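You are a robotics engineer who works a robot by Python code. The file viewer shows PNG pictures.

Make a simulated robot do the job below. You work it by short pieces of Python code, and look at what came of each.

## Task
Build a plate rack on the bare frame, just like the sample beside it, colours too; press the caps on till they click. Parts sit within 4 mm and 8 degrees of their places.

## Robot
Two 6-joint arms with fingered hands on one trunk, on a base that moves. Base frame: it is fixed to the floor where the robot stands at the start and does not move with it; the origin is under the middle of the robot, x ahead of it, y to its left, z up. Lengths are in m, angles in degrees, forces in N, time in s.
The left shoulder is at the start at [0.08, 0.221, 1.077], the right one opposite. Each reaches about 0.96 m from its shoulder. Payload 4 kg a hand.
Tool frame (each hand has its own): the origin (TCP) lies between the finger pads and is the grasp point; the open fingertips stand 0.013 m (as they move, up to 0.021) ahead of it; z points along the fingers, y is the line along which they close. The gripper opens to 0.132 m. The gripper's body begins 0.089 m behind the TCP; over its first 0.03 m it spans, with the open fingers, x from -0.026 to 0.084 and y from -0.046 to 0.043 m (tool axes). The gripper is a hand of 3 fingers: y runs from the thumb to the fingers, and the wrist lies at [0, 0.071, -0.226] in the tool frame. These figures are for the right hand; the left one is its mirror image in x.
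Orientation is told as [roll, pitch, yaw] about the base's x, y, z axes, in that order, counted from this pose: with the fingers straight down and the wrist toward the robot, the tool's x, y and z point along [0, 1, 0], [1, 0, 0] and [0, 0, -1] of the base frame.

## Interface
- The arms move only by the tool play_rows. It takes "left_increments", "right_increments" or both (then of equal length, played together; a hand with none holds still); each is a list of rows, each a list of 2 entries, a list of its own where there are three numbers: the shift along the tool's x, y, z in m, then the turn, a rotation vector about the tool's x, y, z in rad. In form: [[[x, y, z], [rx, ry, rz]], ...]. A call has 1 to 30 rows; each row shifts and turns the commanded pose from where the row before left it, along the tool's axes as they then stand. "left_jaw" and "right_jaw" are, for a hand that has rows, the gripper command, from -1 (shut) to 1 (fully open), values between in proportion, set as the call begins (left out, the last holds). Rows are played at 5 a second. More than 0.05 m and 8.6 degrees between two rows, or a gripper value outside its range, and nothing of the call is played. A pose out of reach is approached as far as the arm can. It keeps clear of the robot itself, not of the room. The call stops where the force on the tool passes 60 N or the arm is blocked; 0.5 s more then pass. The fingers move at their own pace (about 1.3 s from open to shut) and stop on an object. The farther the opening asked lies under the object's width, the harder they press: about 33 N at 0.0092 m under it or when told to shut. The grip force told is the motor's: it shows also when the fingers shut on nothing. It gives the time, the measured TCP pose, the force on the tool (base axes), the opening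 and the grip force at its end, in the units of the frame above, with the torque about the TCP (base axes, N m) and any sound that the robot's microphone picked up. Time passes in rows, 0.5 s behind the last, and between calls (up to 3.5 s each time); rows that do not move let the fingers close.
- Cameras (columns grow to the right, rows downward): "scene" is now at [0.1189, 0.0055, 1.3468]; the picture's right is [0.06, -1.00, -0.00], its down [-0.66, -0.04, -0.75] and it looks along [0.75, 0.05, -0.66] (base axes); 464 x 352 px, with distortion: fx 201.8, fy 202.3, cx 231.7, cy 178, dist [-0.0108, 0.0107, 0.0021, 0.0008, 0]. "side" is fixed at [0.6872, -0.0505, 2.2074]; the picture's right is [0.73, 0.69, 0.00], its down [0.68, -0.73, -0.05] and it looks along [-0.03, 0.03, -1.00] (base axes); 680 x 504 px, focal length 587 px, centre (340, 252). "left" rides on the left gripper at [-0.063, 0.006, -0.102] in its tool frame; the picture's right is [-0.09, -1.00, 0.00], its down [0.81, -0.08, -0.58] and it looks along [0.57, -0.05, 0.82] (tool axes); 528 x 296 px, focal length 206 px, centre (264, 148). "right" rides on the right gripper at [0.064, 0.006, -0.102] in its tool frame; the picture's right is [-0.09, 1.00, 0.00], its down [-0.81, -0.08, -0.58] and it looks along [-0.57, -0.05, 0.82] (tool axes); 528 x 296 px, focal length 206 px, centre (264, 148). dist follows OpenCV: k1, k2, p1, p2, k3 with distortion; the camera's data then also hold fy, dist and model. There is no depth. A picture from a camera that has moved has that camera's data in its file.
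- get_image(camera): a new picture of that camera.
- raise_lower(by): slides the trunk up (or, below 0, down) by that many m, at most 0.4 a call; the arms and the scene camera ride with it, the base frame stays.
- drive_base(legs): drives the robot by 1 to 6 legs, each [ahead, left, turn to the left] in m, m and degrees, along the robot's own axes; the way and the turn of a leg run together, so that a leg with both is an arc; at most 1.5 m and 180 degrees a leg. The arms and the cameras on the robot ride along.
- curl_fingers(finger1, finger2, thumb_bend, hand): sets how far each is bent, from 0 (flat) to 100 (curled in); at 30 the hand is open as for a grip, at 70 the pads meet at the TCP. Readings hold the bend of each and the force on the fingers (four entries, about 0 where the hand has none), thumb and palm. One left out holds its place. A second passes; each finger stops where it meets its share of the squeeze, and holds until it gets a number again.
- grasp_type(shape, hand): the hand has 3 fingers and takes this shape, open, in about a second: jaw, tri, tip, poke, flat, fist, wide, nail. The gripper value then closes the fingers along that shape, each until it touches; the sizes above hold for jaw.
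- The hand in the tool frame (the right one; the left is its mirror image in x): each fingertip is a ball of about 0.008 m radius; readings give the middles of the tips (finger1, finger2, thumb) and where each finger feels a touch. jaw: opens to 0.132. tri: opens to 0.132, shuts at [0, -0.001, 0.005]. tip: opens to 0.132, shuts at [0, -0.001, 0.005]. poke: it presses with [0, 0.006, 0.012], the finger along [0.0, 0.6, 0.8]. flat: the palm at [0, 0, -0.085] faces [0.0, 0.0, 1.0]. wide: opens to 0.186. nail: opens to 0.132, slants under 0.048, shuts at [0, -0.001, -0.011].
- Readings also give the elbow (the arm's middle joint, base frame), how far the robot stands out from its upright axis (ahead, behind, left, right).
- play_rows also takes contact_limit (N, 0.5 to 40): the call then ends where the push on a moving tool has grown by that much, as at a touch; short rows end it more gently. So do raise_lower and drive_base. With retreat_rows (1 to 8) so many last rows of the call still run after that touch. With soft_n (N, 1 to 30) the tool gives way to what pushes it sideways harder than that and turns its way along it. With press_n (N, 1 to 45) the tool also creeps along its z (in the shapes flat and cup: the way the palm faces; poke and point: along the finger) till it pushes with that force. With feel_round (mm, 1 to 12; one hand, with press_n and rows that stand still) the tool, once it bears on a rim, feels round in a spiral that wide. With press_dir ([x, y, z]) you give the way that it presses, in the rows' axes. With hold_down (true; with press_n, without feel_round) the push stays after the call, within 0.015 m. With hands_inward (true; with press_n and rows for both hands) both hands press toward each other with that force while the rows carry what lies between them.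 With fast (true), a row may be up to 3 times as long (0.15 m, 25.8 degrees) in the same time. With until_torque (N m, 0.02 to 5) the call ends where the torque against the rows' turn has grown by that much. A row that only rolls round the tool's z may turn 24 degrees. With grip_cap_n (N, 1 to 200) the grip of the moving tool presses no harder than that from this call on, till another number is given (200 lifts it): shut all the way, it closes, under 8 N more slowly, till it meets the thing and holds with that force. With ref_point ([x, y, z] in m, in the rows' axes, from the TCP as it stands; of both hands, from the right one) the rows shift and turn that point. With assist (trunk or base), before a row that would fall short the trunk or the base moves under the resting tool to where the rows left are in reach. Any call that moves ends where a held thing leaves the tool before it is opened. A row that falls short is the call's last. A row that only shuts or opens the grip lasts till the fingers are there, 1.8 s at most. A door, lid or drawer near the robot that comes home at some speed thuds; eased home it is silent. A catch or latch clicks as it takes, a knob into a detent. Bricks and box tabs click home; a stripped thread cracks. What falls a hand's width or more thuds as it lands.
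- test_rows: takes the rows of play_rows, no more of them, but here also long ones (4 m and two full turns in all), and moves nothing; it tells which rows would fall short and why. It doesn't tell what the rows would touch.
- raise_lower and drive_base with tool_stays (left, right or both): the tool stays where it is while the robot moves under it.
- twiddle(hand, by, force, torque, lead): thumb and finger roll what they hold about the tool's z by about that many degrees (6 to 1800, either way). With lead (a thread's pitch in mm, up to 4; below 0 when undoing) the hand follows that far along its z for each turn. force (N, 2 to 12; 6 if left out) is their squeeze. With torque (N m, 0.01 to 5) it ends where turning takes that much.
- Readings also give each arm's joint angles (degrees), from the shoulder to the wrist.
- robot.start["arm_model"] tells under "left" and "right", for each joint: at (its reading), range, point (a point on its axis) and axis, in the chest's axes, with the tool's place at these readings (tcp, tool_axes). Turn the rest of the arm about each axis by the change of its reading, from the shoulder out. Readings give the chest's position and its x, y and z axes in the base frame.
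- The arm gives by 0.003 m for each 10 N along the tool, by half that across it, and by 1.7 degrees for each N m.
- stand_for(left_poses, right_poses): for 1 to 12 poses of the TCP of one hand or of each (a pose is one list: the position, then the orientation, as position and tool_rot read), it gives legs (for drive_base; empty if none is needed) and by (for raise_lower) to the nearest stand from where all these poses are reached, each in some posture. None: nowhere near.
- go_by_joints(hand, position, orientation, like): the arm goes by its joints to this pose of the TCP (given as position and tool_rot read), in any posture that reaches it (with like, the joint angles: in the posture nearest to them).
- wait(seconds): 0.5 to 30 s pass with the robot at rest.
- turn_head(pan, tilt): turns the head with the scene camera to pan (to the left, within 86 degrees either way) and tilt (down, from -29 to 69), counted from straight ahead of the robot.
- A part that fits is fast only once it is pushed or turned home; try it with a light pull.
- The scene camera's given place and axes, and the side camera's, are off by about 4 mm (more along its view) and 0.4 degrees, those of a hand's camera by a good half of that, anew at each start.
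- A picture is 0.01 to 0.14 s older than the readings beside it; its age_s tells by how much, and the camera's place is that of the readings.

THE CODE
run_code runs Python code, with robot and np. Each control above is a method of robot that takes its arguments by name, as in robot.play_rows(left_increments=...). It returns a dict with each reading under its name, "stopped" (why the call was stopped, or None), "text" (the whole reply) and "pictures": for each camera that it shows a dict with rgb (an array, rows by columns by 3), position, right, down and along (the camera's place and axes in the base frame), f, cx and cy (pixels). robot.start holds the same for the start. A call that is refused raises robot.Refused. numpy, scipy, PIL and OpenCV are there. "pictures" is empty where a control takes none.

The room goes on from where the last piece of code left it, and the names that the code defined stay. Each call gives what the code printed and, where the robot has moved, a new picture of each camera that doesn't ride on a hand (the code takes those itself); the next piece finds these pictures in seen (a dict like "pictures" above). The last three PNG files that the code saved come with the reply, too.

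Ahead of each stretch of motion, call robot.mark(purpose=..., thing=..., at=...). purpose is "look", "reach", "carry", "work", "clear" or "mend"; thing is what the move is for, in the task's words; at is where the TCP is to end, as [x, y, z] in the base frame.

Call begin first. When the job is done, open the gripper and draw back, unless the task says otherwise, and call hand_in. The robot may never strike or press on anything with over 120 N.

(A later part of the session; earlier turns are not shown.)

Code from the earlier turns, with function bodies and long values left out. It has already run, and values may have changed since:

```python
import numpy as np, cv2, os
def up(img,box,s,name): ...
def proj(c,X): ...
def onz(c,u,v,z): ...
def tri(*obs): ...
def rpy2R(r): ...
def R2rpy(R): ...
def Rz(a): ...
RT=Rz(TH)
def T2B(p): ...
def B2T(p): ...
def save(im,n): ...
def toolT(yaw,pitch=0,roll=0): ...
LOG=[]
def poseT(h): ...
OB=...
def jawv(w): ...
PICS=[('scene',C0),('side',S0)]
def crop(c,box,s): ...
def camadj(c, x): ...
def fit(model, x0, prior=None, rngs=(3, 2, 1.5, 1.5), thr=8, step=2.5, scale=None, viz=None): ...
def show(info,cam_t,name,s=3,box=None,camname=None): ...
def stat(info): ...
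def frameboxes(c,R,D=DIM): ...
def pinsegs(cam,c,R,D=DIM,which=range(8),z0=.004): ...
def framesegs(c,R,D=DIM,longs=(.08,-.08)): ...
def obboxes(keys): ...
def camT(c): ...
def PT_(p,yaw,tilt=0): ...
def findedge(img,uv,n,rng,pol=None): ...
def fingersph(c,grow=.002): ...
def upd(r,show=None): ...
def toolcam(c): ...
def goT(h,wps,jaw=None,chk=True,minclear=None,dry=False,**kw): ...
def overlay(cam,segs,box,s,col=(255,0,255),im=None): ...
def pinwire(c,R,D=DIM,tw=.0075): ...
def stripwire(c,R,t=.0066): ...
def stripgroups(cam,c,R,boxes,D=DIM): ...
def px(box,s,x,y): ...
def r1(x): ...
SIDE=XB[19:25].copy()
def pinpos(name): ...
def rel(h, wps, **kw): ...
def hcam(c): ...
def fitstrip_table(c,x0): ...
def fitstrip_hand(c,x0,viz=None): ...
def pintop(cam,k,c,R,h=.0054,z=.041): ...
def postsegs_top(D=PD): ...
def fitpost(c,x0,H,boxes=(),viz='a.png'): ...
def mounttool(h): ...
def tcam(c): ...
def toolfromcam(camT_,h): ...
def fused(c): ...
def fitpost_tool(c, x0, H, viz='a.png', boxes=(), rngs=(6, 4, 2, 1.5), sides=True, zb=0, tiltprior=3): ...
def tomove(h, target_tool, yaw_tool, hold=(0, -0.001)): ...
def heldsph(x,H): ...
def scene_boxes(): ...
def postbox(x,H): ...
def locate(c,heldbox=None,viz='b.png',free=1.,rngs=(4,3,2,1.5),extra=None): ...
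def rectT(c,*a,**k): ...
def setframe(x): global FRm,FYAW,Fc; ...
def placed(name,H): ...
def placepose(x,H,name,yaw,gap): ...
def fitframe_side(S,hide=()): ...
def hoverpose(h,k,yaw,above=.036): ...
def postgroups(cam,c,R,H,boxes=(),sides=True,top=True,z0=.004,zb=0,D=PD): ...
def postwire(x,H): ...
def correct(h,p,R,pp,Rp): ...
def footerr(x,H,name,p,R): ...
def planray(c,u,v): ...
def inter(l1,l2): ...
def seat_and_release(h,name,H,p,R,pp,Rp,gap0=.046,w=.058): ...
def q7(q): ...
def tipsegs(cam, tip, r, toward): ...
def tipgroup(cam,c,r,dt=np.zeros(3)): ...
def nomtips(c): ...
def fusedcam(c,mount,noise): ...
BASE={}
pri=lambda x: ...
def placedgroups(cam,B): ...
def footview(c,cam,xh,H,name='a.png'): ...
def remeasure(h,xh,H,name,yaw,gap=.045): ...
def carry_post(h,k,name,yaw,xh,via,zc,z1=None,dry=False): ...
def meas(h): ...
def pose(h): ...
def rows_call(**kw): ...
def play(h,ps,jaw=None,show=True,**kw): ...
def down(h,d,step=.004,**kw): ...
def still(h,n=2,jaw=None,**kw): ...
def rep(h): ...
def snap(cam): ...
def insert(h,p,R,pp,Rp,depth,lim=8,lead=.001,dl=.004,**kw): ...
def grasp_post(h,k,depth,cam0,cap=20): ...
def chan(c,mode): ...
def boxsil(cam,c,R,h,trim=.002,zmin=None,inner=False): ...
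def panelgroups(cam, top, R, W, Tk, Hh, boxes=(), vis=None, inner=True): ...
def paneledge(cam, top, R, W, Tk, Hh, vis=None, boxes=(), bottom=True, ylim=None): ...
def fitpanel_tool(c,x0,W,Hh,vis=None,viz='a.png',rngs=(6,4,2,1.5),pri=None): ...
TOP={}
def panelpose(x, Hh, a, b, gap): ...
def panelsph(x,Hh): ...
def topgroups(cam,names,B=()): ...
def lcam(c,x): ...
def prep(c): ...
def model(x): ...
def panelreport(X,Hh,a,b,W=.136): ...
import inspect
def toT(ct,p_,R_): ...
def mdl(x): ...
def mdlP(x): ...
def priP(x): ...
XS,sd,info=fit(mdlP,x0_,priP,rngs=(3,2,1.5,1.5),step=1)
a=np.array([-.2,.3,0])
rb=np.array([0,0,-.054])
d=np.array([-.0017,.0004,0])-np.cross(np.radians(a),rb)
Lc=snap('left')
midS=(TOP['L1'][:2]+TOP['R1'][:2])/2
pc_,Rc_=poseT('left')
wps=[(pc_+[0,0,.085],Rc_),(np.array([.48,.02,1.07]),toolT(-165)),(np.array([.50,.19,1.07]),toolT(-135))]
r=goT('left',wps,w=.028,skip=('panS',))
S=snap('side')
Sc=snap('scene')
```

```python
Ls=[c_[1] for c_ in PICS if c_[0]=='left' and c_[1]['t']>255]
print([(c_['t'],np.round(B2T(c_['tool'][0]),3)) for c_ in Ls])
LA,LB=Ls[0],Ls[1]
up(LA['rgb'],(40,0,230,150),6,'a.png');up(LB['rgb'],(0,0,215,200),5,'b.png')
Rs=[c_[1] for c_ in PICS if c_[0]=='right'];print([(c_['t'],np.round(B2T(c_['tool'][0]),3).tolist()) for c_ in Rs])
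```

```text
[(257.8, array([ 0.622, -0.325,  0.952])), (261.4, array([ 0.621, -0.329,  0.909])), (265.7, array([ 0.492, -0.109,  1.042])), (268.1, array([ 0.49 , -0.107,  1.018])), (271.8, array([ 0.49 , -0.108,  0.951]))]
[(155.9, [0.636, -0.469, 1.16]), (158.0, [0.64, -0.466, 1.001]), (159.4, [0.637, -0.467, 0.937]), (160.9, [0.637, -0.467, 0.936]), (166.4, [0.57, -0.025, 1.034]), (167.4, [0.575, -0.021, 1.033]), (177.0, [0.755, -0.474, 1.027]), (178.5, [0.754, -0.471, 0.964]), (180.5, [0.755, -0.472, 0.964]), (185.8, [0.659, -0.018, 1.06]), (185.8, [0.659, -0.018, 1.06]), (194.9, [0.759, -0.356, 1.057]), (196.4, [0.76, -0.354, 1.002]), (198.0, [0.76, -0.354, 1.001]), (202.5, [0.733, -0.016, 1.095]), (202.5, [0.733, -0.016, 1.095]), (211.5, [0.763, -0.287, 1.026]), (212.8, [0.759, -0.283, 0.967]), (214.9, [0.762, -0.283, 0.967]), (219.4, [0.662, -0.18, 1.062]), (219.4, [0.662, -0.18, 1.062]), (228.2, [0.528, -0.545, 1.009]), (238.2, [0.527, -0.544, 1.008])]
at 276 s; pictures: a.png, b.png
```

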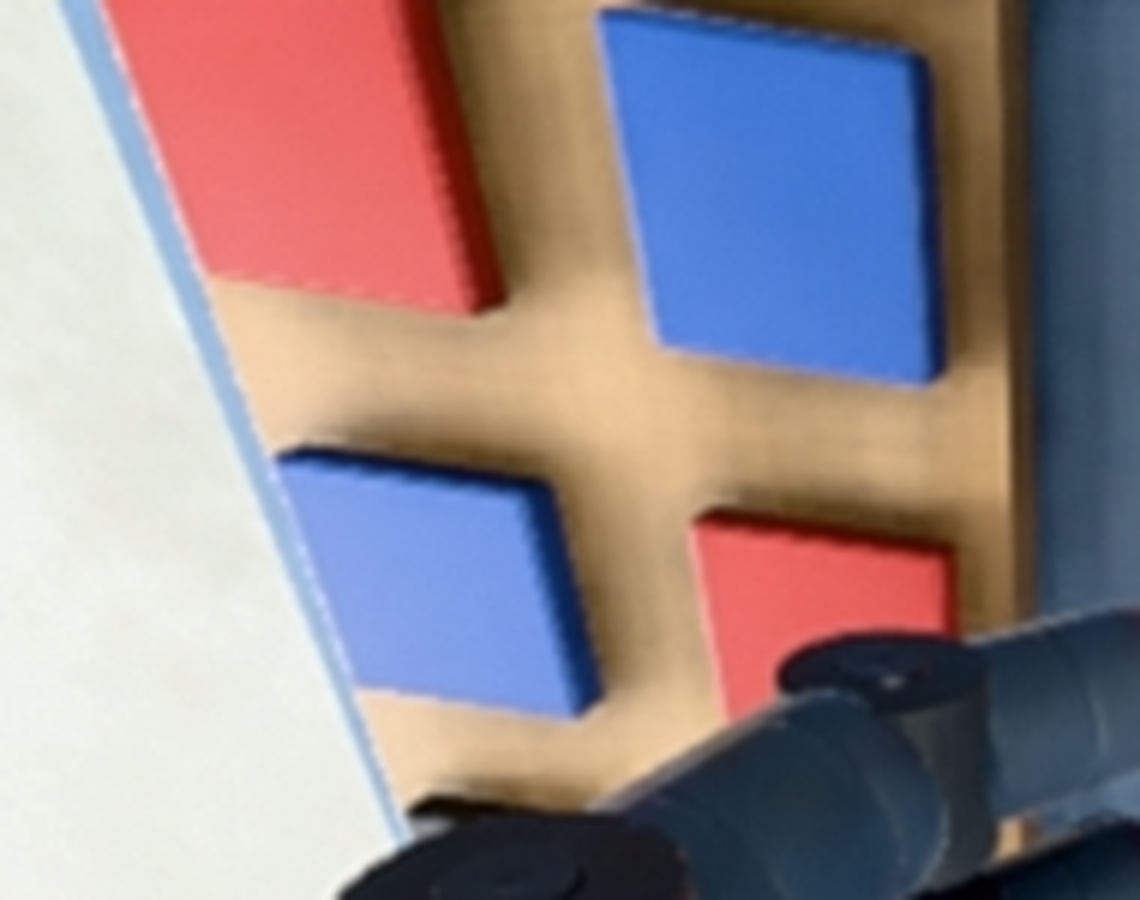

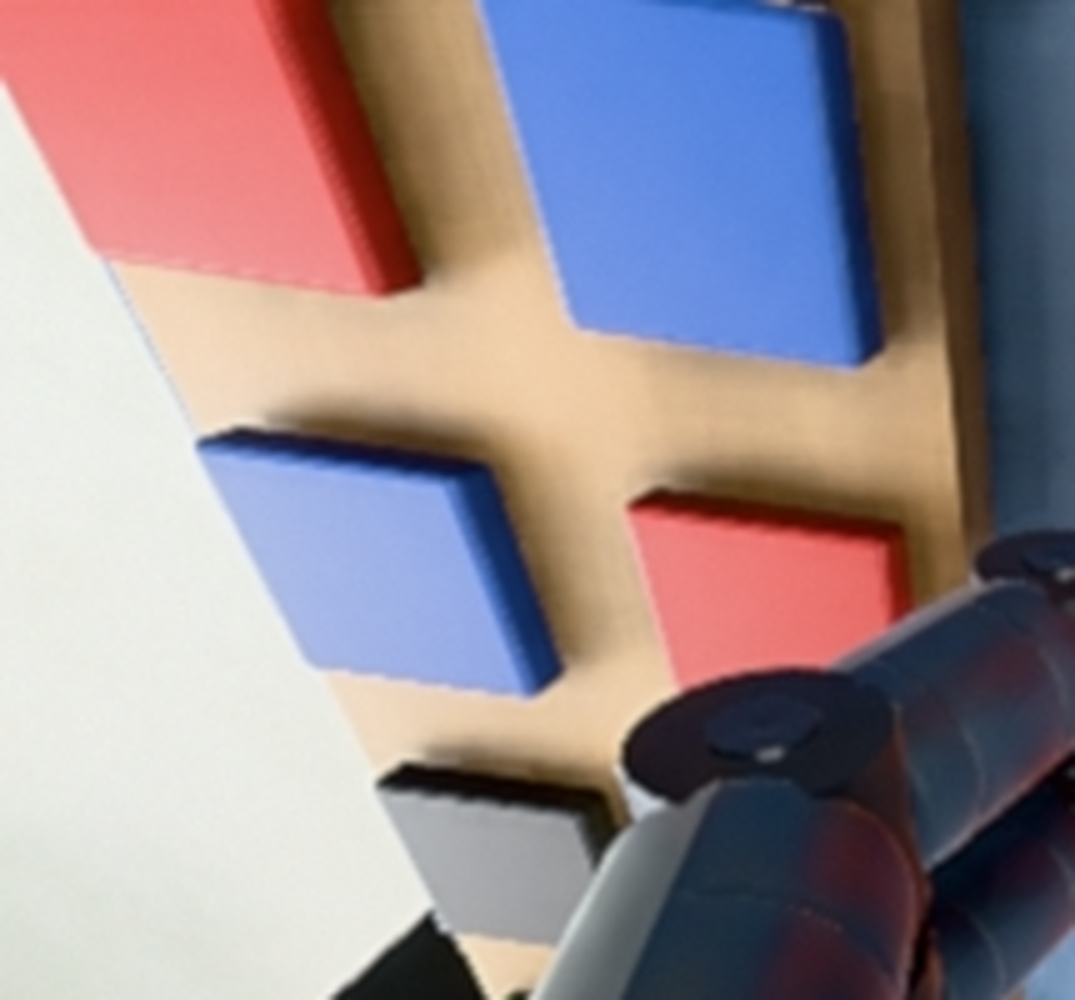

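```python
CAPN=['Fb','Fr','Fg','Fk','Nr','Nb','Nk','Ng']
CAP0=np.array([[.537,-.292],[.537,-.356],[.536,-.420],[.536,-.484],[.473,-.291],[.473,-.355],[.472,-.419],[.472,-.483]])
cSd=camadj(camT(S),SIDE);cSc=camT(Sc)
for m_ in 'gcry': chan(cSd,m_);chan(cSc,m_)
prep(LA);prep(LB)
def capbox(u,v,yaw,zt,th,w): return (np.array([u,v,zt-th/2]),Rz(yaw),np.array([w/2,w/2,th/2]))
def mdlC(x):
    zt,th,w,zb=x[24:28];G=[]
    bx=[capbox(*x[3*i:3*i+3],zt,th,w) for i in range(8)]
    bd=(np.array([x[28],x[29],(zb+.85)/2]),Rz(x[30]),np.array([x[31],x[32],(zb-.85)/2]))
    cams=[(cSd,range(8)),(lcam(LA,x[33:39])[0],(0,1,4,5)),(lcam(LB,x[39:45])[0],(0,1,4,5,6)),(camadj(cSc,np.r_[0,0,0,x[45:48]]),range(8))]
    for k,(cm,idx) in enumerate(cams):
        sg=[]
        for i in idx: sg+=list(boxsil(cm,*bx[i],trim=.003)[0])
        G.append(dict(cam=cm,segs=sg,inside=None,mode='c',thr=8))
        s1,_,s2=boxsil(cm,*bd,trim=.004)
        G.append(dict(cam=cm,segs=list(s1)+(list(s2) if k in(1,2) else []),inside=None,mode='c',boxes=[(a,b,h_+.0015) for a,b,h_ in bx],thr=6,w=.6))
    return G
x0_=np.r_[np.c_[CAP0,np.full(8,-.5)].ravel(),.872,.008,.04,.86,.505,-.388,-.5,.064,.128,np.zeros(15)]
pri=lambda x:np.r_[x[33:36]/.0015,x[36:39]/.2,x[39:42]/.0015,x[42:45]/.2,x[45:48]/.01]
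XK,sd,info=fit(mdlC,x0_,pri,rngs=(5,4,3,2,1.5),step=2);stat(info)
print(XK[:24].reshape(8,3));print(XK[24:33],sd[24:33]);print(XK[33:])
show(info,cSd,'a.png',8,(175,255,290,382));show(info,BASE[id(LA)],'b.png',4,(30,0,230,220));show(info,BASE[id(LB)],'c.png',4,(0,0,230,240))
```

```text
Traceback (most recent call last):
  File "code124", line 21, in <module>
    XK,sd,info=fit(mdlC,x0_,pri,rngs=(5,4,3,2,1.5),step=2);stat(info)
               ~~~^^^^^^^^^^^^^^^^^^^^^^^^^^^^^^^^^^^^^^^^
  File "code21", line 84, in fit
    s=least_squares(res,x,x_scale=scale if scale is not None else 'jac',max_nfev=25);x=s.x
  File "code21", line 81, in res
    Pw,_=samp(gr['segs'],ns);o.append((((proj(gr['cam'],Pw)-q_)*n).sum(1)*w)[ok])
                                         ~~~~~~~~~~~~~~~~~~^~~
ValueError: operands could not be broadcast together with shapes (376,2) (458,2)
at 276 s; pictures: none, as the robot has not moved
```

```python
def siltopo(cam,c,R,h,trim=.003,inner=False):
    s1,I,s2=boxsil(cam,c,R,h,trim=trim);Sg=list(s1)+(list(s2) if inner else [])
    return np.array([[(R.T@(np.array(a)-c))/h for a in s] for s in Sg]).reshape(-1,2,3)
def topo2seg(T_,c,R,h): return list((T_*h)@R.T+c)
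def partsC(x):
    zt,th,w,zb=x[24:28]
    bx=[capbox(*x[3*i:3*i+3],zt,th,w) for i in range(8)]
    bd=(np.array([x[28],x[29],(zb+.85)/2]),Rz(x[30]),np.array([x[31],x[32],(zb-.85)/2]))
    cams=[(cSd,range(8)),(lcam(LA,x[33:39])[0],(0,1,4,5)),(lcam(LB,x[39:45])[0],(0,1,4,5,6)),(camadj(cSc,np.r_[0,0,0,x[45:48]]),range(8))]
    return bx,bd,cams
bx,bd,cams=partsC(x0_)
TP={(k,i):siltopo(cm,*bx[i]) for k,(cm,idx) in enumerate(cams) for i in idx}
for k,(cm,idx) in enumerate(cams):TP[(k,'b')]=siltopo(cm,*bd,inner=k in(1,2))
def mdlC(x):
    bx,bd,cams=partsC(x);G=[]
    for k,(cm,idx) in enumerate(cams):
        sg=[]
        for i in idx: sg+=topo2seg(TP[(k,i)],*bx[i])
        G.append(dict(cam=cm,segs=sg,inside=None,mode='c',thr=8))
        G.append(dict(cam=cm,segs=topo2seg(TP[(k,'b')],*bd),inside=None,mode='c',boxes=[(a,b,h_+.0015) for a,b,h_ in bx],thr=6,w=.6))
    return G
XK,sd,info=fit(mdlC,x0_,pri,rngs=(5,4,3,2,1.5),step=2);stat(info)
print(XK[:24].reshape(8,3));print(XK[24:33],sd[24:33]);print(XK[33:])
show(info,cSd,'a.png',8,(175,255,290,382));show(info,BASE[id(LA)],'b.png',4,(30,0,230,220));show(info,BASE[id(LB)],'c.png',4,(0,0,230,240))
```

```text
fit: 233/0.30 156/0.13 235/0.14 105/0.16 249/0.10 100/0.18 133/0.30 89/0.33
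[[ 0.5374 -0.2889 -0.627 ]
 [ 0.5367 -0.3553 -0.4766]
 [ 0.5356 -0.4175 -1.949 ]
 [ 0.5357 -0.4808 -0.4937]
 [ 0.4737 -0.2879 -0.6317]
 [ 0.4727 -0.3542 -0.7643]
 [ 0.4722 -0.4161 -0.1686]
 [ 0.4718 -0.4806 -1.3929]]
[ 0.8705  0.0079  0.0378  0.8628  0.5041 -0.3847 -0.9297  0.0597  0.1243] [0.0006 0.0002 0.0001 0.0005 0.0002 0.0003 0.1    0.0002 0.0003]
[-0.0003  0.0015  0.0004 -0.1115 -0.0653  0.1473 -0.0004  0.0004 -0.0015  0.1858  0.1444 -0.0945  0.0001 -0.0007 -0.0037]
at 276 s; pictures: a.png, b.png, c.png
```

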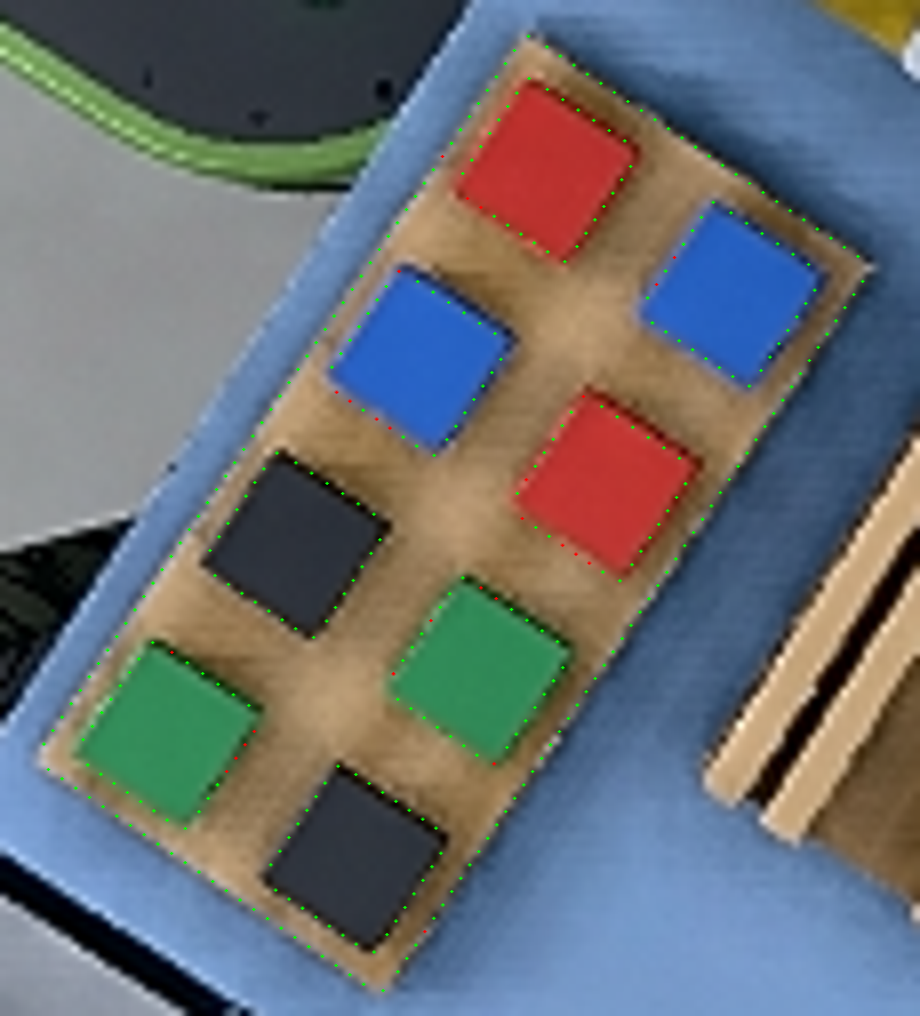

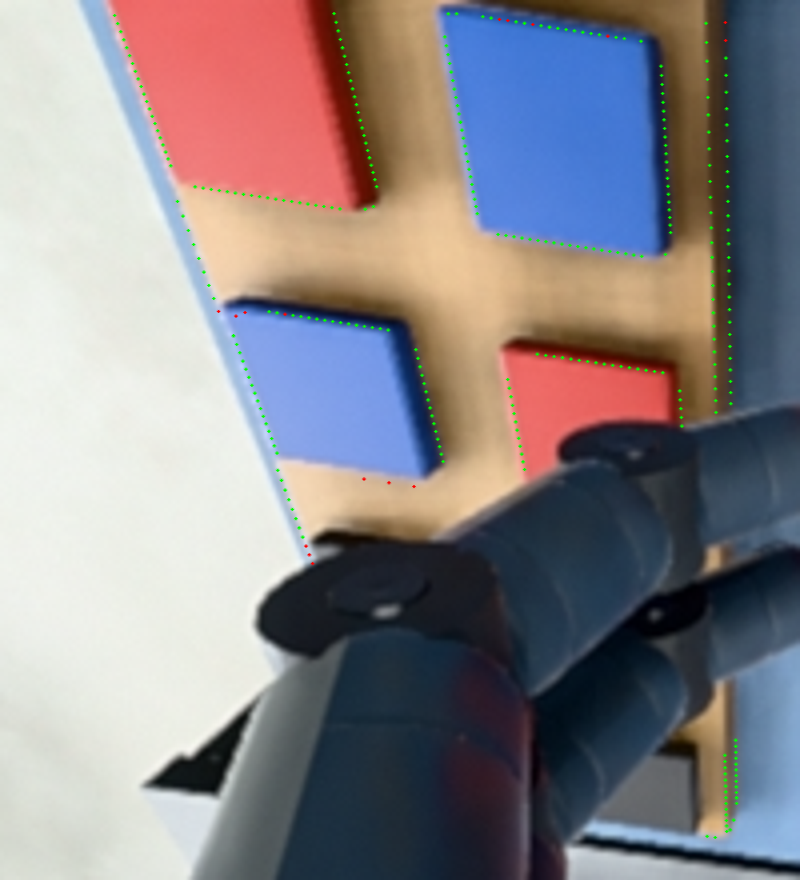

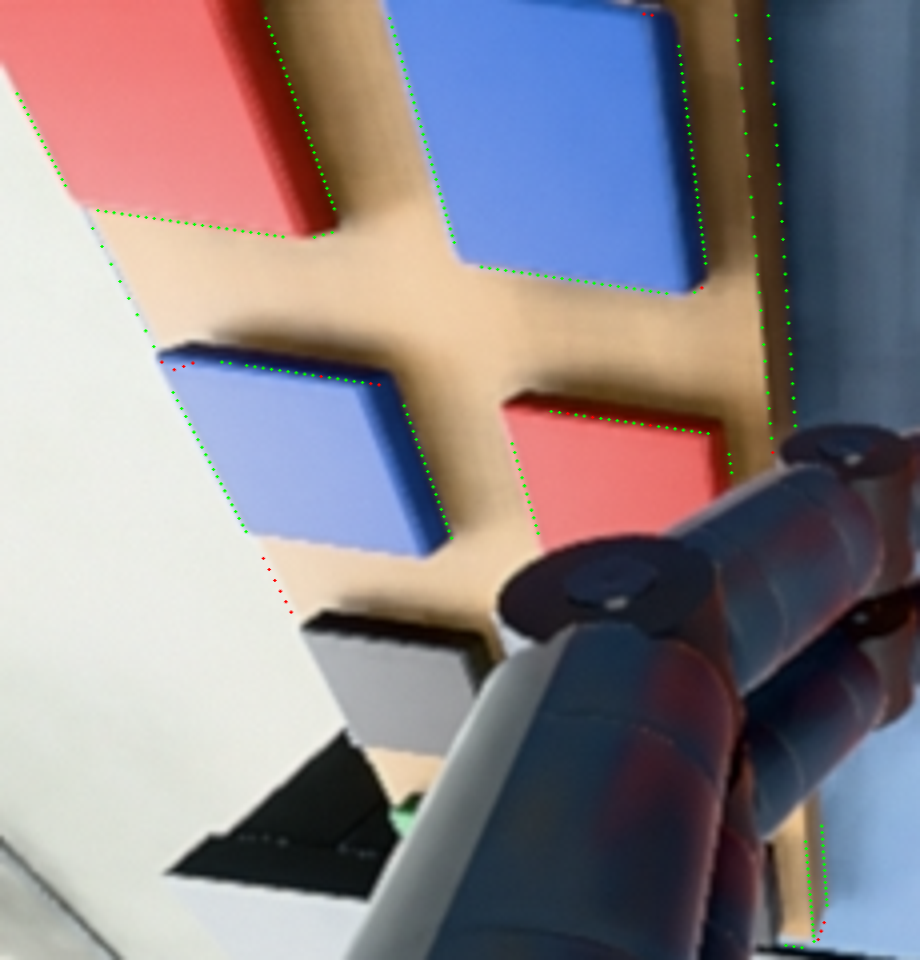

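```python
_chan_r=chan
def chan(c,mode):
    if mode in('B','R','G','K'):
        if '_'+mode not in c:
            f=c['rgb'].astype(np.float32);r_,g_,b_=f[...,0],f[...,1],f[...,2];s_=r_+g_+b_+60
            c['_'+mode]={'B':lambda:(b_-r_)*.5+(b_-r_)/s_*150,'R':lambda:(r_-g_)*.5+(r_-g_)/s_*200,'G':lambda:(g_-r_)*.7+(g_-r_)/s_*200,'K':lambda:(b_-r_)*.6-f.mean(2)*.6}[mode]()[...,None]
        return c['_'+mode]
    return _chan_r(c,mode)
def prep(c):
    BASE[id(c)]=camT(c)
    for m in 'gycrBRGK':chan(BASE[id(c)],m)
    return BASE[id(c)]
prep(LA);prep(LB)
for m_ in 'BRGK': chan(cSd,m_);chan(cSc,m_)
cA=lcam(LA,np.zeros(6))[0];cB=lcam(LB,np.zeros(6))[0]
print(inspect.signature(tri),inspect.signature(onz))
for z in(.870,.874,.878,.882):
    print(z,[np.round(onz(cB,np.array(p_)/5-.5,z)[:2],4).tolist() for p_ in((200,443),(528,695),(312,665))],[np.round(onz(cA,np.array(p_)/6-.5+[40,0],z)[:2],4).tolist() for p_ in((275,460),(578,717),(357,688))])
```

```text
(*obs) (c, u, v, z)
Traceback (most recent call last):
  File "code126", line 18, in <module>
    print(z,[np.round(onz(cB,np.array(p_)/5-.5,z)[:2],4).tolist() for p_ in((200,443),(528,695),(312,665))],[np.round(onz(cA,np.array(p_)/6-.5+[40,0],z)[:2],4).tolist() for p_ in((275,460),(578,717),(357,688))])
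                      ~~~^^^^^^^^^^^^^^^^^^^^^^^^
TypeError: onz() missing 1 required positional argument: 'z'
at 276 s; pictures: none, as the robot has not moved
```

```python
for z in(.870,.874,.878,.882):
    print(z,[np.round(onz(cB,*(np.array(p_)/5-.5),z)[:2],4).tolist() for p_ in((200,443),(528,695),(312,665))],[np.round(onz(cA,*(np.array(p_)/6-.5+[40,0]),z)[:2],4).tolist() for p_ in((275,460),(578,717),(357,688))])
def mdlC(x):
    bx,bd,cams=partsC(x);G=[]
    for k,(cm,idx) in enumerate(cams):
        for i in idx:
            sg=topo2seg(TP[(k,i)],*bx[i]);ins=[bx[i][0]-(s[0]+s[1])/2 for s in sg]
            G.append(dict(cam=cm,segs=sg,inside=ins,mode=CAPN[i][1].upper(),thr=6))
        G.append(dict(cam=cm,segs=topo2seg(TP[(k,'b')],*bd),inside=None,mode='c',boxes=[(a,b,h_+.0015) for a,b,h_ in bx],thr=6,w=.6))
    return G
x1=XK.copy();x1[24:28]=[.876,.008,.04,.862];x1[33:]=0
for i in range(8): x1[3*i:3*i+3]=[*(np.array([.5044,-.3843])+Rz(-.6)[:2,:2]@[.032 if i<4 else -.032,.096-.064*(i%4)]),-.6]
XK,sd,info=fit(mdlC,x1,pri,rngs=(6,4,3,2,1.5),step=2);stat(info)
print(XK[:24].reshape(8,3));print(XK[24:33],sd[24:33]);print(XK[33:])
show(info,cSd,'a.png',8,(175,255,290,382));show(info,BASE[id(LA)],'b.png',4,(30,0,230,220));show(info,BASE[id(LB)],'c.png',4,(0,0,230,240))
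```

```text
0.87 [[0.4539, -0.3328], [0.4895, -0.3715], [0.4527, -0.3713]] [[0.4542, -0.3331], [0.4912, -0.3713], [0.4532, -0.3716]]
0.874 [[0.4589, -0.3308], [0.4935, -0.3684], [0.4578, -0.3682]] [[0.4581, -0.3314], [0.4941, -0.3688], [0.4571, -0.3691]]
0.878 [[0.4639, -0.3287], [0.4975, -0.3652], [0.4628, -0.365]] [[0.4619, -0.3297], [0.4971, -0.3662], [0.4609, -0.3665]]
0.882 [[0.4689, -0.3267], [0.5014, -0.362], [0.4679, -0.3618]] [[0.4657, -0.3281], [0.5001, -0.3637], [0.4647, -0.364]]
fit: 30/0.27 30/0.11 30/0.08 30/0.04 30/0.09 30/0.11 30/0.09 30/0.07 158/0.14 78/0.09 40/0.25 63/0.07 69/0.25 98/0.13 83/0.26 45/0.15 68/0.06 85/0.12 6/0.20 98/0.20 16/0.16 16/0.18 16/0.19 17/0.15 18/0.18 18/0.08 19/0.13 20/0.24 92/0.34
[[ 0.5376 -0.2892 -0.8702]
 [ 0.537  -0.3543 -0.5143]
 [ 0.5355 -0.4184 -1.159 ]
 [ 0.5347 -0.483  -0.4378]
 [ 0.473  -0.2881 -0.9419]
 [ 0.4718 -0.3533 -0.7035]
 [ 0.471  -0.4179 -0.1112]
 [ 0.4703 -0.482  -0.7265]]
[ 0.8603  0.0069  0.0393  0.8508  0.503  -0.3863 -0.9064  0.0611  0.1258] [0.0005 0.0002 0.0001 0.0004 0.0002 0.0003 0.0945 0.0001 0.0003]
[ 0.0016  0.0012 -0.0063 -0.0762 -0.1308  0.0622  0.0022  0.0011 -0.0068 -0.1128 -0.3097  0.0447 -0.0028 -0.0004 -0.0025]
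at 276 s; pictures: a.png, b.png, c.png
```

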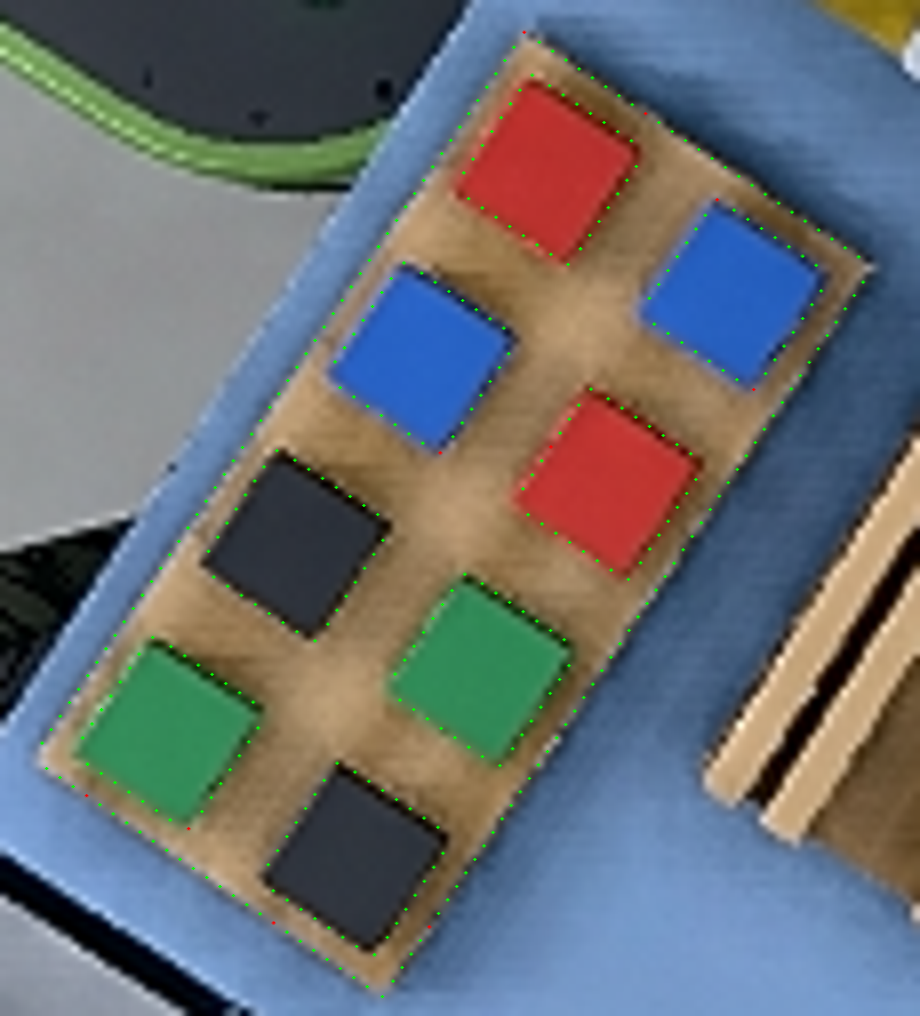

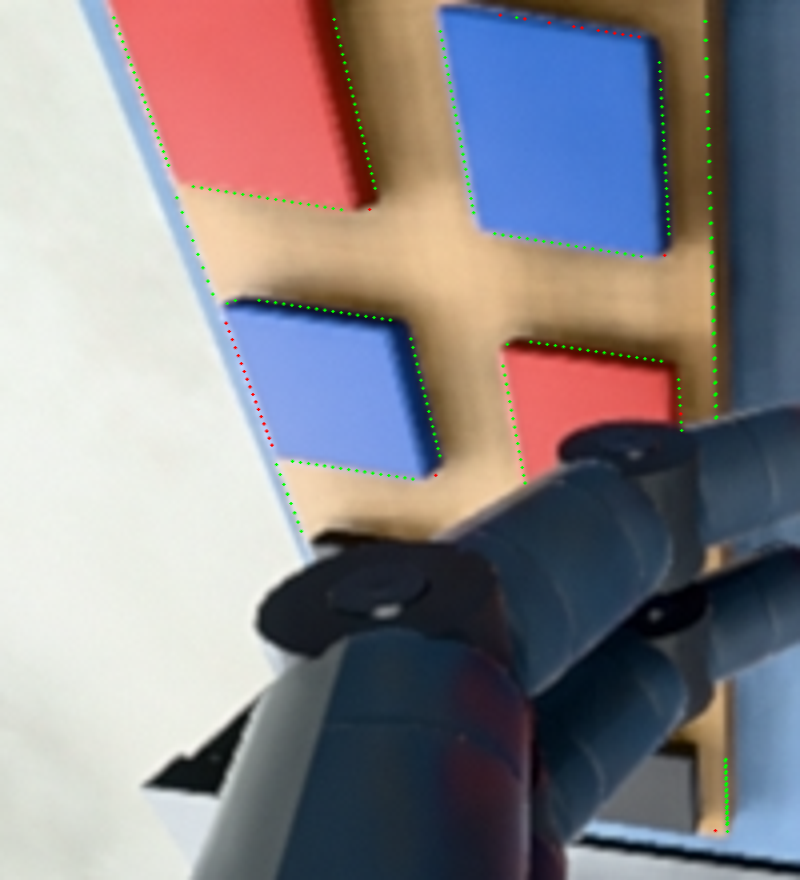

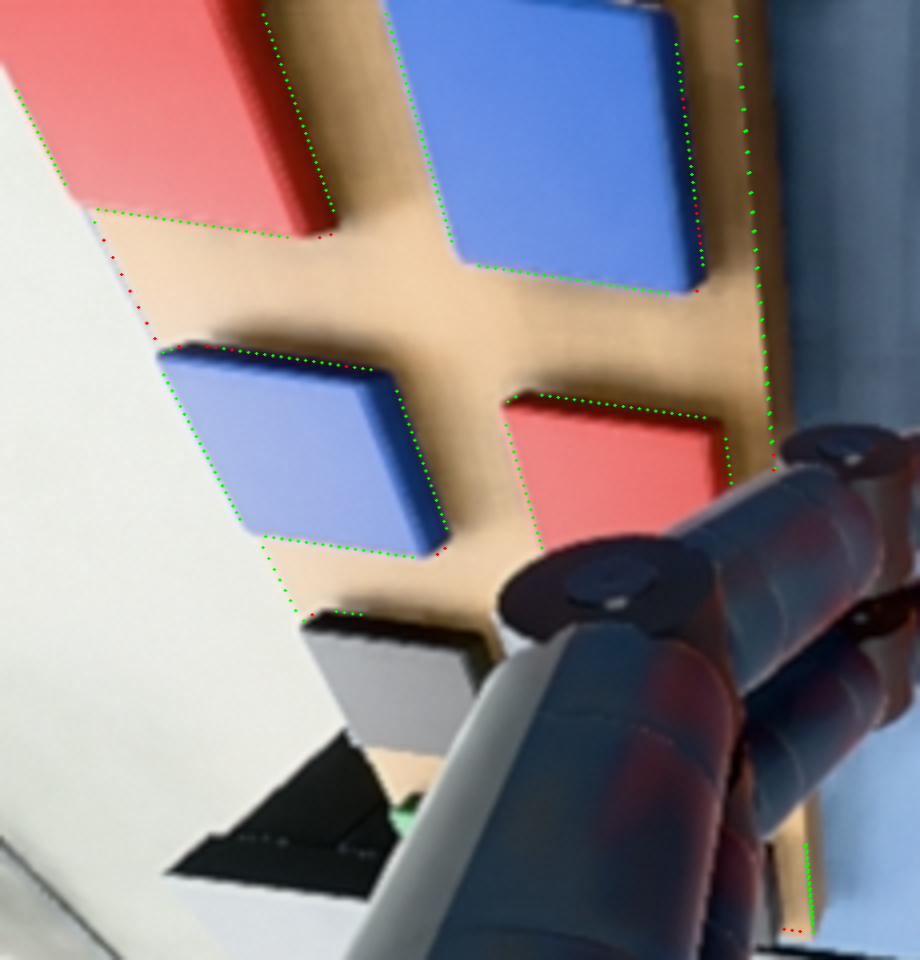

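```python
for L_ in LOG:
    if L_['time_s']<112 and 'left_position' in L_:
        print(L_['time_s'],L_['left_shape'],np.round(B2T(np.array(L_['left_position'])),4),np.round(R2rpy(RT.T@rpy2R(L_['left_tool_rot'])),1),'w',L_['left_grip_width'],'gf',L_['left_finger_force'],'F',np.round(L_['left_ft_force'],1),np.round(np.array(L_['left_fingertips'])*1e3,1).tolist(),np.round(np.array([t_ if t_ is not None else [0,0,0] for t_ in L_['left_touch']],float)*1e3,1).tolist() if 'left_touch' in L_ else '')
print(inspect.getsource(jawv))
```

```text
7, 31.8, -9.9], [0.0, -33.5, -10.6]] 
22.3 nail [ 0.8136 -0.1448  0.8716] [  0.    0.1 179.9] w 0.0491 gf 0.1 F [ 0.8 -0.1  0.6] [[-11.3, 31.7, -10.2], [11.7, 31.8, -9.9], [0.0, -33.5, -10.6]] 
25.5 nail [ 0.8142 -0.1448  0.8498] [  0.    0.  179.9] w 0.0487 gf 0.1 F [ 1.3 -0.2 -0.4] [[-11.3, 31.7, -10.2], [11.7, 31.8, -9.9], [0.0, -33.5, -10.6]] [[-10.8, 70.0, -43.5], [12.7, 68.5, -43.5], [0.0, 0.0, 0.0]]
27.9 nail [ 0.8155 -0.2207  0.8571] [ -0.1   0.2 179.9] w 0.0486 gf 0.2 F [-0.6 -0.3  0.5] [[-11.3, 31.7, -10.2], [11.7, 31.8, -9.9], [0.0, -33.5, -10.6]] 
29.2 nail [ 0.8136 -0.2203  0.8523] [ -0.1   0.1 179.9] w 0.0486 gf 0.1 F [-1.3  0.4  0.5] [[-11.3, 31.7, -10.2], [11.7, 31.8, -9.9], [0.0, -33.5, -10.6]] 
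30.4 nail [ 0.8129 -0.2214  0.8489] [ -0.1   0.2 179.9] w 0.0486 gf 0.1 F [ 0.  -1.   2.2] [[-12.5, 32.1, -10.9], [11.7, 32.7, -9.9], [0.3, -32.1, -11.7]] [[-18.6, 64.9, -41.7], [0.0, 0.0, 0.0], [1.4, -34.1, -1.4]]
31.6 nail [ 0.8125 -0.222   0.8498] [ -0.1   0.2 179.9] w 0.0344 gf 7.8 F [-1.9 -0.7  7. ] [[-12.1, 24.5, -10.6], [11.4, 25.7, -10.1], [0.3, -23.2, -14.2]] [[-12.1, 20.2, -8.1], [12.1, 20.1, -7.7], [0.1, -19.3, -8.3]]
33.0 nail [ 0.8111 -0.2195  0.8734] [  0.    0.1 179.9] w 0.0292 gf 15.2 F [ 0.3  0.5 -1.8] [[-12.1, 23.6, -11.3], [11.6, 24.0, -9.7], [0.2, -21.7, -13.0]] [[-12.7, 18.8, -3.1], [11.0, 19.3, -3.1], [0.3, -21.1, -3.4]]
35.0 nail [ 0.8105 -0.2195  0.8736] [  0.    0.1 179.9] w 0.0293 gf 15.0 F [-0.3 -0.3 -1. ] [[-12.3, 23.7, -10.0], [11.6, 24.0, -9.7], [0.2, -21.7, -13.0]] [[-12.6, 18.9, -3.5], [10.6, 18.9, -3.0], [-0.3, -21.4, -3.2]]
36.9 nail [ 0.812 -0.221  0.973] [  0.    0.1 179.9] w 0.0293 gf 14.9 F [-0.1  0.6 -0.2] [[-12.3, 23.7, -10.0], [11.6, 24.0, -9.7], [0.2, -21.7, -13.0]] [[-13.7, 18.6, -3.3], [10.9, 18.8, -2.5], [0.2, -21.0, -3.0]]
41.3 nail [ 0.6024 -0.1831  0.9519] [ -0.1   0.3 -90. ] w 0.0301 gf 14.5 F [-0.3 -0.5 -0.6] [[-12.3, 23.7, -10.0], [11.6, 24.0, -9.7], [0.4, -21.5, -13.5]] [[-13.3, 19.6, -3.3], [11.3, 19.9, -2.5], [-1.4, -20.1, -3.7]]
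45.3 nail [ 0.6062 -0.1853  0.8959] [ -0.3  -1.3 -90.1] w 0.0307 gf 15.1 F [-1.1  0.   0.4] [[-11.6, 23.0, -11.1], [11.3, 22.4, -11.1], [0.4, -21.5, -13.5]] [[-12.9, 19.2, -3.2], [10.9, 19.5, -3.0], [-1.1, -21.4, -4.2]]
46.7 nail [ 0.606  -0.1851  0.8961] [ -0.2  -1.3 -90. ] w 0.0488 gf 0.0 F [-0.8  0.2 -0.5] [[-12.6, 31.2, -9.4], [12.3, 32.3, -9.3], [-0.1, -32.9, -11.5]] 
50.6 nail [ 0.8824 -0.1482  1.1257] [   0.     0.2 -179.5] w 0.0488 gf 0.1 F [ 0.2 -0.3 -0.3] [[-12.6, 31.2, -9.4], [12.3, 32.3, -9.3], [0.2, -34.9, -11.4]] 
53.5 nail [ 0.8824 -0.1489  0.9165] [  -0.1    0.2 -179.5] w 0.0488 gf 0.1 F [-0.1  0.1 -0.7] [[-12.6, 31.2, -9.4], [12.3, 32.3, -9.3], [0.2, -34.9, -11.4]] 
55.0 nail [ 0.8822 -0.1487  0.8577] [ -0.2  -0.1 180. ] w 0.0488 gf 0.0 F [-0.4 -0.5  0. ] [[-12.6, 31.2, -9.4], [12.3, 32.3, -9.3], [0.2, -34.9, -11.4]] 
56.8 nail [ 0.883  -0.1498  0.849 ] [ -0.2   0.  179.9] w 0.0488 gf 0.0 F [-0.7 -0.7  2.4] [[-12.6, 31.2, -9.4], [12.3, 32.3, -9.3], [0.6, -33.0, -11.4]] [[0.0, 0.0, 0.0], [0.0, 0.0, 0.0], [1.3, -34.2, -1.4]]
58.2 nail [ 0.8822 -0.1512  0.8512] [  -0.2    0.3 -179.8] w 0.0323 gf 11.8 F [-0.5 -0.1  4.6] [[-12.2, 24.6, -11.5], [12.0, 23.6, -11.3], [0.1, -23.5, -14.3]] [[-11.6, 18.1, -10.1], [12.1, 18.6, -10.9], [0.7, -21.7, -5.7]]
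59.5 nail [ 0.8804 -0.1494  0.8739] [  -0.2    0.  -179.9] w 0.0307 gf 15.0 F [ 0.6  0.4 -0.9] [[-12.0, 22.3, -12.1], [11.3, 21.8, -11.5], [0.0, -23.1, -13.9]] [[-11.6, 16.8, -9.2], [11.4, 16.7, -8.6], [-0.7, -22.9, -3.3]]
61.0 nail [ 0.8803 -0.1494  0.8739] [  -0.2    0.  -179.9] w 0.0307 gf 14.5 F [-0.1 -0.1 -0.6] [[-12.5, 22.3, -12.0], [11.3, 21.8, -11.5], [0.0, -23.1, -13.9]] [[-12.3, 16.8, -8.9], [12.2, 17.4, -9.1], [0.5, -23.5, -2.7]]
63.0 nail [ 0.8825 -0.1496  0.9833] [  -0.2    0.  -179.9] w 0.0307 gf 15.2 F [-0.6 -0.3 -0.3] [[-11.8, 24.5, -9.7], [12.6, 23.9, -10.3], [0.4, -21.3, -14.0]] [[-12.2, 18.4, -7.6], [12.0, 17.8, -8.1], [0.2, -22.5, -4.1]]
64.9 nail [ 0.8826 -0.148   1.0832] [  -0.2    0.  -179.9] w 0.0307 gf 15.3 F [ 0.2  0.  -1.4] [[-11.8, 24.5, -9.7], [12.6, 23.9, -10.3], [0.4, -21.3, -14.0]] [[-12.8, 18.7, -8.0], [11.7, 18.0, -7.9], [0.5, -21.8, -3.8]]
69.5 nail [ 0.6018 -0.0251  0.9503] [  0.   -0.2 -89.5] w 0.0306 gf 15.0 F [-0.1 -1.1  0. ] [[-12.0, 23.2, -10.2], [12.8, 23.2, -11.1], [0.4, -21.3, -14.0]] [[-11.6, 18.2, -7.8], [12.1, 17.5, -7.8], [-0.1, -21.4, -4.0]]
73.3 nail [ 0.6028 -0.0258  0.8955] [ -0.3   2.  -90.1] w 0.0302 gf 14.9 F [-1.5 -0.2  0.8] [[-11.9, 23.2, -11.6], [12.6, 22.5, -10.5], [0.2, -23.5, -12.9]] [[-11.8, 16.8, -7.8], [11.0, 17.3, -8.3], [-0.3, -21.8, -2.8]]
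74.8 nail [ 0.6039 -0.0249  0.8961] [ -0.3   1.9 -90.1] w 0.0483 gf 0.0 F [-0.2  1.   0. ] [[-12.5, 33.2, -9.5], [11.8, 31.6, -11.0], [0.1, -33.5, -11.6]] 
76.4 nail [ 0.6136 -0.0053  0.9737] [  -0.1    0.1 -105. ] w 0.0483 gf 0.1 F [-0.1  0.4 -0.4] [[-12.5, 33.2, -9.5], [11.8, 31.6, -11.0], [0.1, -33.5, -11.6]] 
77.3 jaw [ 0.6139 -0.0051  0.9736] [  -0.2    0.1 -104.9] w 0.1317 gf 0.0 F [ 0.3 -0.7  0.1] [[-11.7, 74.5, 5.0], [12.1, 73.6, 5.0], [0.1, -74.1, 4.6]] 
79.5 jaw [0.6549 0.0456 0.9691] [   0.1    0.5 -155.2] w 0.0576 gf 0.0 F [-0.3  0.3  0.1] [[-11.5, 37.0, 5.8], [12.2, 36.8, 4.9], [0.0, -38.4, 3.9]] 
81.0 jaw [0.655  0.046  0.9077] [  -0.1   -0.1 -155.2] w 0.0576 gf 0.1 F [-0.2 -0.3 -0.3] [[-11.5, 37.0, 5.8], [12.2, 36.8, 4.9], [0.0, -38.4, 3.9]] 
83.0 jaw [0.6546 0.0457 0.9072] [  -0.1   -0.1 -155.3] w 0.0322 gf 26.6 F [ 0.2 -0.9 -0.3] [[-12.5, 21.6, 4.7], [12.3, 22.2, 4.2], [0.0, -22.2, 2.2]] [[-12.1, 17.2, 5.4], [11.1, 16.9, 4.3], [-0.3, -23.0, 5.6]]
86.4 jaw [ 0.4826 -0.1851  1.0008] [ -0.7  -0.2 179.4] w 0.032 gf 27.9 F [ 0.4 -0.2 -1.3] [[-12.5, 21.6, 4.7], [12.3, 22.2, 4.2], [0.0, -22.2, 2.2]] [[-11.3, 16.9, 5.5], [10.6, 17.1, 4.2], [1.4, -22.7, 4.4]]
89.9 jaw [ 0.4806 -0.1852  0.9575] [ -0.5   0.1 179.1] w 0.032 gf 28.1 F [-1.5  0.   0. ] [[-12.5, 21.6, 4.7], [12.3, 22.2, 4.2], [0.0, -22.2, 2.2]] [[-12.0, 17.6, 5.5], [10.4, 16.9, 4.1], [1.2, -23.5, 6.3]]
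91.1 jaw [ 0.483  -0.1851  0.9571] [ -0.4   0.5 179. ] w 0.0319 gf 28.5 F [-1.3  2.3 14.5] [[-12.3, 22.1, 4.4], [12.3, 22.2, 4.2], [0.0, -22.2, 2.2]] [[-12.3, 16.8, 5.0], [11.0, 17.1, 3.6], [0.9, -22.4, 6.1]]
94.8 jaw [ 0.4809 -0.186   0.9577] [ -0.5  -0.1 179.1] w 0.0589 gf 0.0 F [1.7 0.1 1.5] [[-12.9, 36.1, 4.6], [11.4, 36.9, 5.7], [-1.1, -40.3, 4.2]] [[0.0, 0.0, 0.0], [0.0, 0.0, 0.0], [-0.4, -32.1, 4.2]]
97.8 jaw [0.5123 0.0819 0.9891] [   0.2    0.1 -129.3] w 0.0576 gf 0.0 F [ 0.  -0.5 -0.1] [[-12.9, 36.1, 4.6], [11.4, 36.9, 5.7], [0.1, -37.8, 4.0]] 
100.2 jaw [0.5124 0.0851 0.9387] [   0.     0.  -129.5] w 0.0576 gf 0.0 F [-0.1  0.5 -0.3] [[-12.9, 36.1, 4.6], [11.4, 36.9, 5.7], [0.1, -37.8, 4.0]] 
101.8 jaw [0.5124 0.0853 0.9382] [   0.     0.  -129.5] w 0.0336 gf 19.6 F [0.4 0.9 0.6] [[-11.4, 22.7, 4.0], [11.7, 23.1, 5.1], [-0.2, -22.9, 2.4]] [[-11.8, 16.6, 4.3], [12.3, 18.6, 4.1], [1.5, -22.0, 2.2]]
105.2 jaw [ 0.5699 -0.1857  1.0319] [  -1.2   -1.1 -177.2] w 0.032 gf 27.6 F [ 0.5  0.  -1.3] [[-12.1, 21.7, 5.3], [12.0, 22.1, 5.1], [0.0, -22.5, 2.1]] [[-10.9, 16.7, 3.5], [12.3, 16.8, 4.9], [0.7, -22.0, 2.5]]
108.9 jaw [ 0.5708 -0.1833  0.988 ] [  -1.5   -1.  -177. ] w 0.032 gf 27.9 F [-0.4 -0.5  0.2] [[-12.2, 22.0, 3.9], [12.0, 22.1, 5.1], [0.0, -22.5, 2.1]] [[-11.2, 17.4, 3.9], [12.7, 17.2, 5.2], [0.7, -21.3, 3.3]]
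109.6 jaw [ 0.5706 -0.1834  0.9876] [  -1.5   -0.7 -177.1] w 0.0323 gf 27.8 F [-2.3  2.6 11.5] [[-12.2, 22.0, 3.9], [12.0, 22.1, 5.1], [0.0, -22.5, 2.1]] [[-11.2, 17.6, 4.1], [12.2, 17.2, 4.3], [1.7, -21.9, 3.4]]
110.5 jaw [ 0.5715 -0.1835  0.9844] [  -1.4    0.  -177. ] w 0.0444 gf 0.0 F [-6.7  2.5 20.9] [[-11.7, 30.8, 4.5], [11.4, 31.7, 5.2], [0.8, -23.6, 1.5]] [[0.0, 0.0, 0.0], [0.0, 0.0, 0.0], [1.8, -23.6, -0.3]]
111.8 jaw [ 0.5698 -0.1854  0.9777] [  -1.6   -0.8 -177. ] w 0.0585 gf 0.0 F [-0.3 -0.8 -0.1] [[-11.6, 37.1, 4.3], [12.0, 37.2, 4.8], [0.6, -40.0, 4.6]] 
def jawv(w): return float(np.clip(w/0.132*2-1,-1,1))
at 276 s; pictures: none, as the robot has not moved
```

```python
Ln=[c_[1] for c_ in PICS if c_[0]=='left' and c_[1]['t']<76]
print([(i,c_['t'],c_['w']) for i,c_ in enumerate(Ln)])
cN=[c_ for c_ in Ln if abs(c_['t']-53.5)<.1][0];ctN=tcam(cN)
im=crop(ctN,(100,80,440,296),3).copy()
def pl(P_,col):
    uv=(proj(ctN,np.array(P_))+.5-[100,80])*3;cv2.polylines(im,[np.int32(uv*16)],False,col,1,cv2.LINE_AA,4)
for y_ in np.arange(.02,.091,.01):
    pl([[0,-y_,z_] for z_ in np.linspace(.0,-.07,8)],(255,255,0));pl([[-.012,y_,z_] for z_ in np.linspace(.0,-.07,8)],(0,255,0))
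for z_ in np.arange(0,-.071,-.01):
    pl([[0,-y_,z_] for y_ in(.02,.09)],(255,255,0));pl([[-.012,y_,z_] for y_ in(.02,.09)],(0,255,0))
save(im,'a.png')
cN2=[c_ for c_ in Ln if abs(c_['t']-63.0)<.1][0];up(cN2['rgb'],(100,40,440,296),3,'b.png')
print(onz(cSd,447,207,1.076))
```

```text
[(0, 8.8, 0.06), (1, 14.9, 0.06), (2, 17.4, 0.06), (3, 18.3, 0.131), (4, 21.0, 0.0491), (5, 25.5, 0.0487), (6, 29.2, 0.0486), (7, 30.4, 0.0486), (8, 33.0, 0.0292), (9, 35.0, 0.0293), (10, 41.3, 0.0301), (11, 45.3, 0.0307), (12, 50.6, 0.0488), (13, 53.5, 0.0488), (14, 56.8, 0.0488), (15, 59.5, 0.0307), (16, 61.0, 0.0307), (17, 63.0, 0.0307), (18, 69.5, 0.0306), (19, 73.3, 0.0302)]
[0.7636 0.0564 1.076 ]
at 276 s; pictures: a.png, b.png
```

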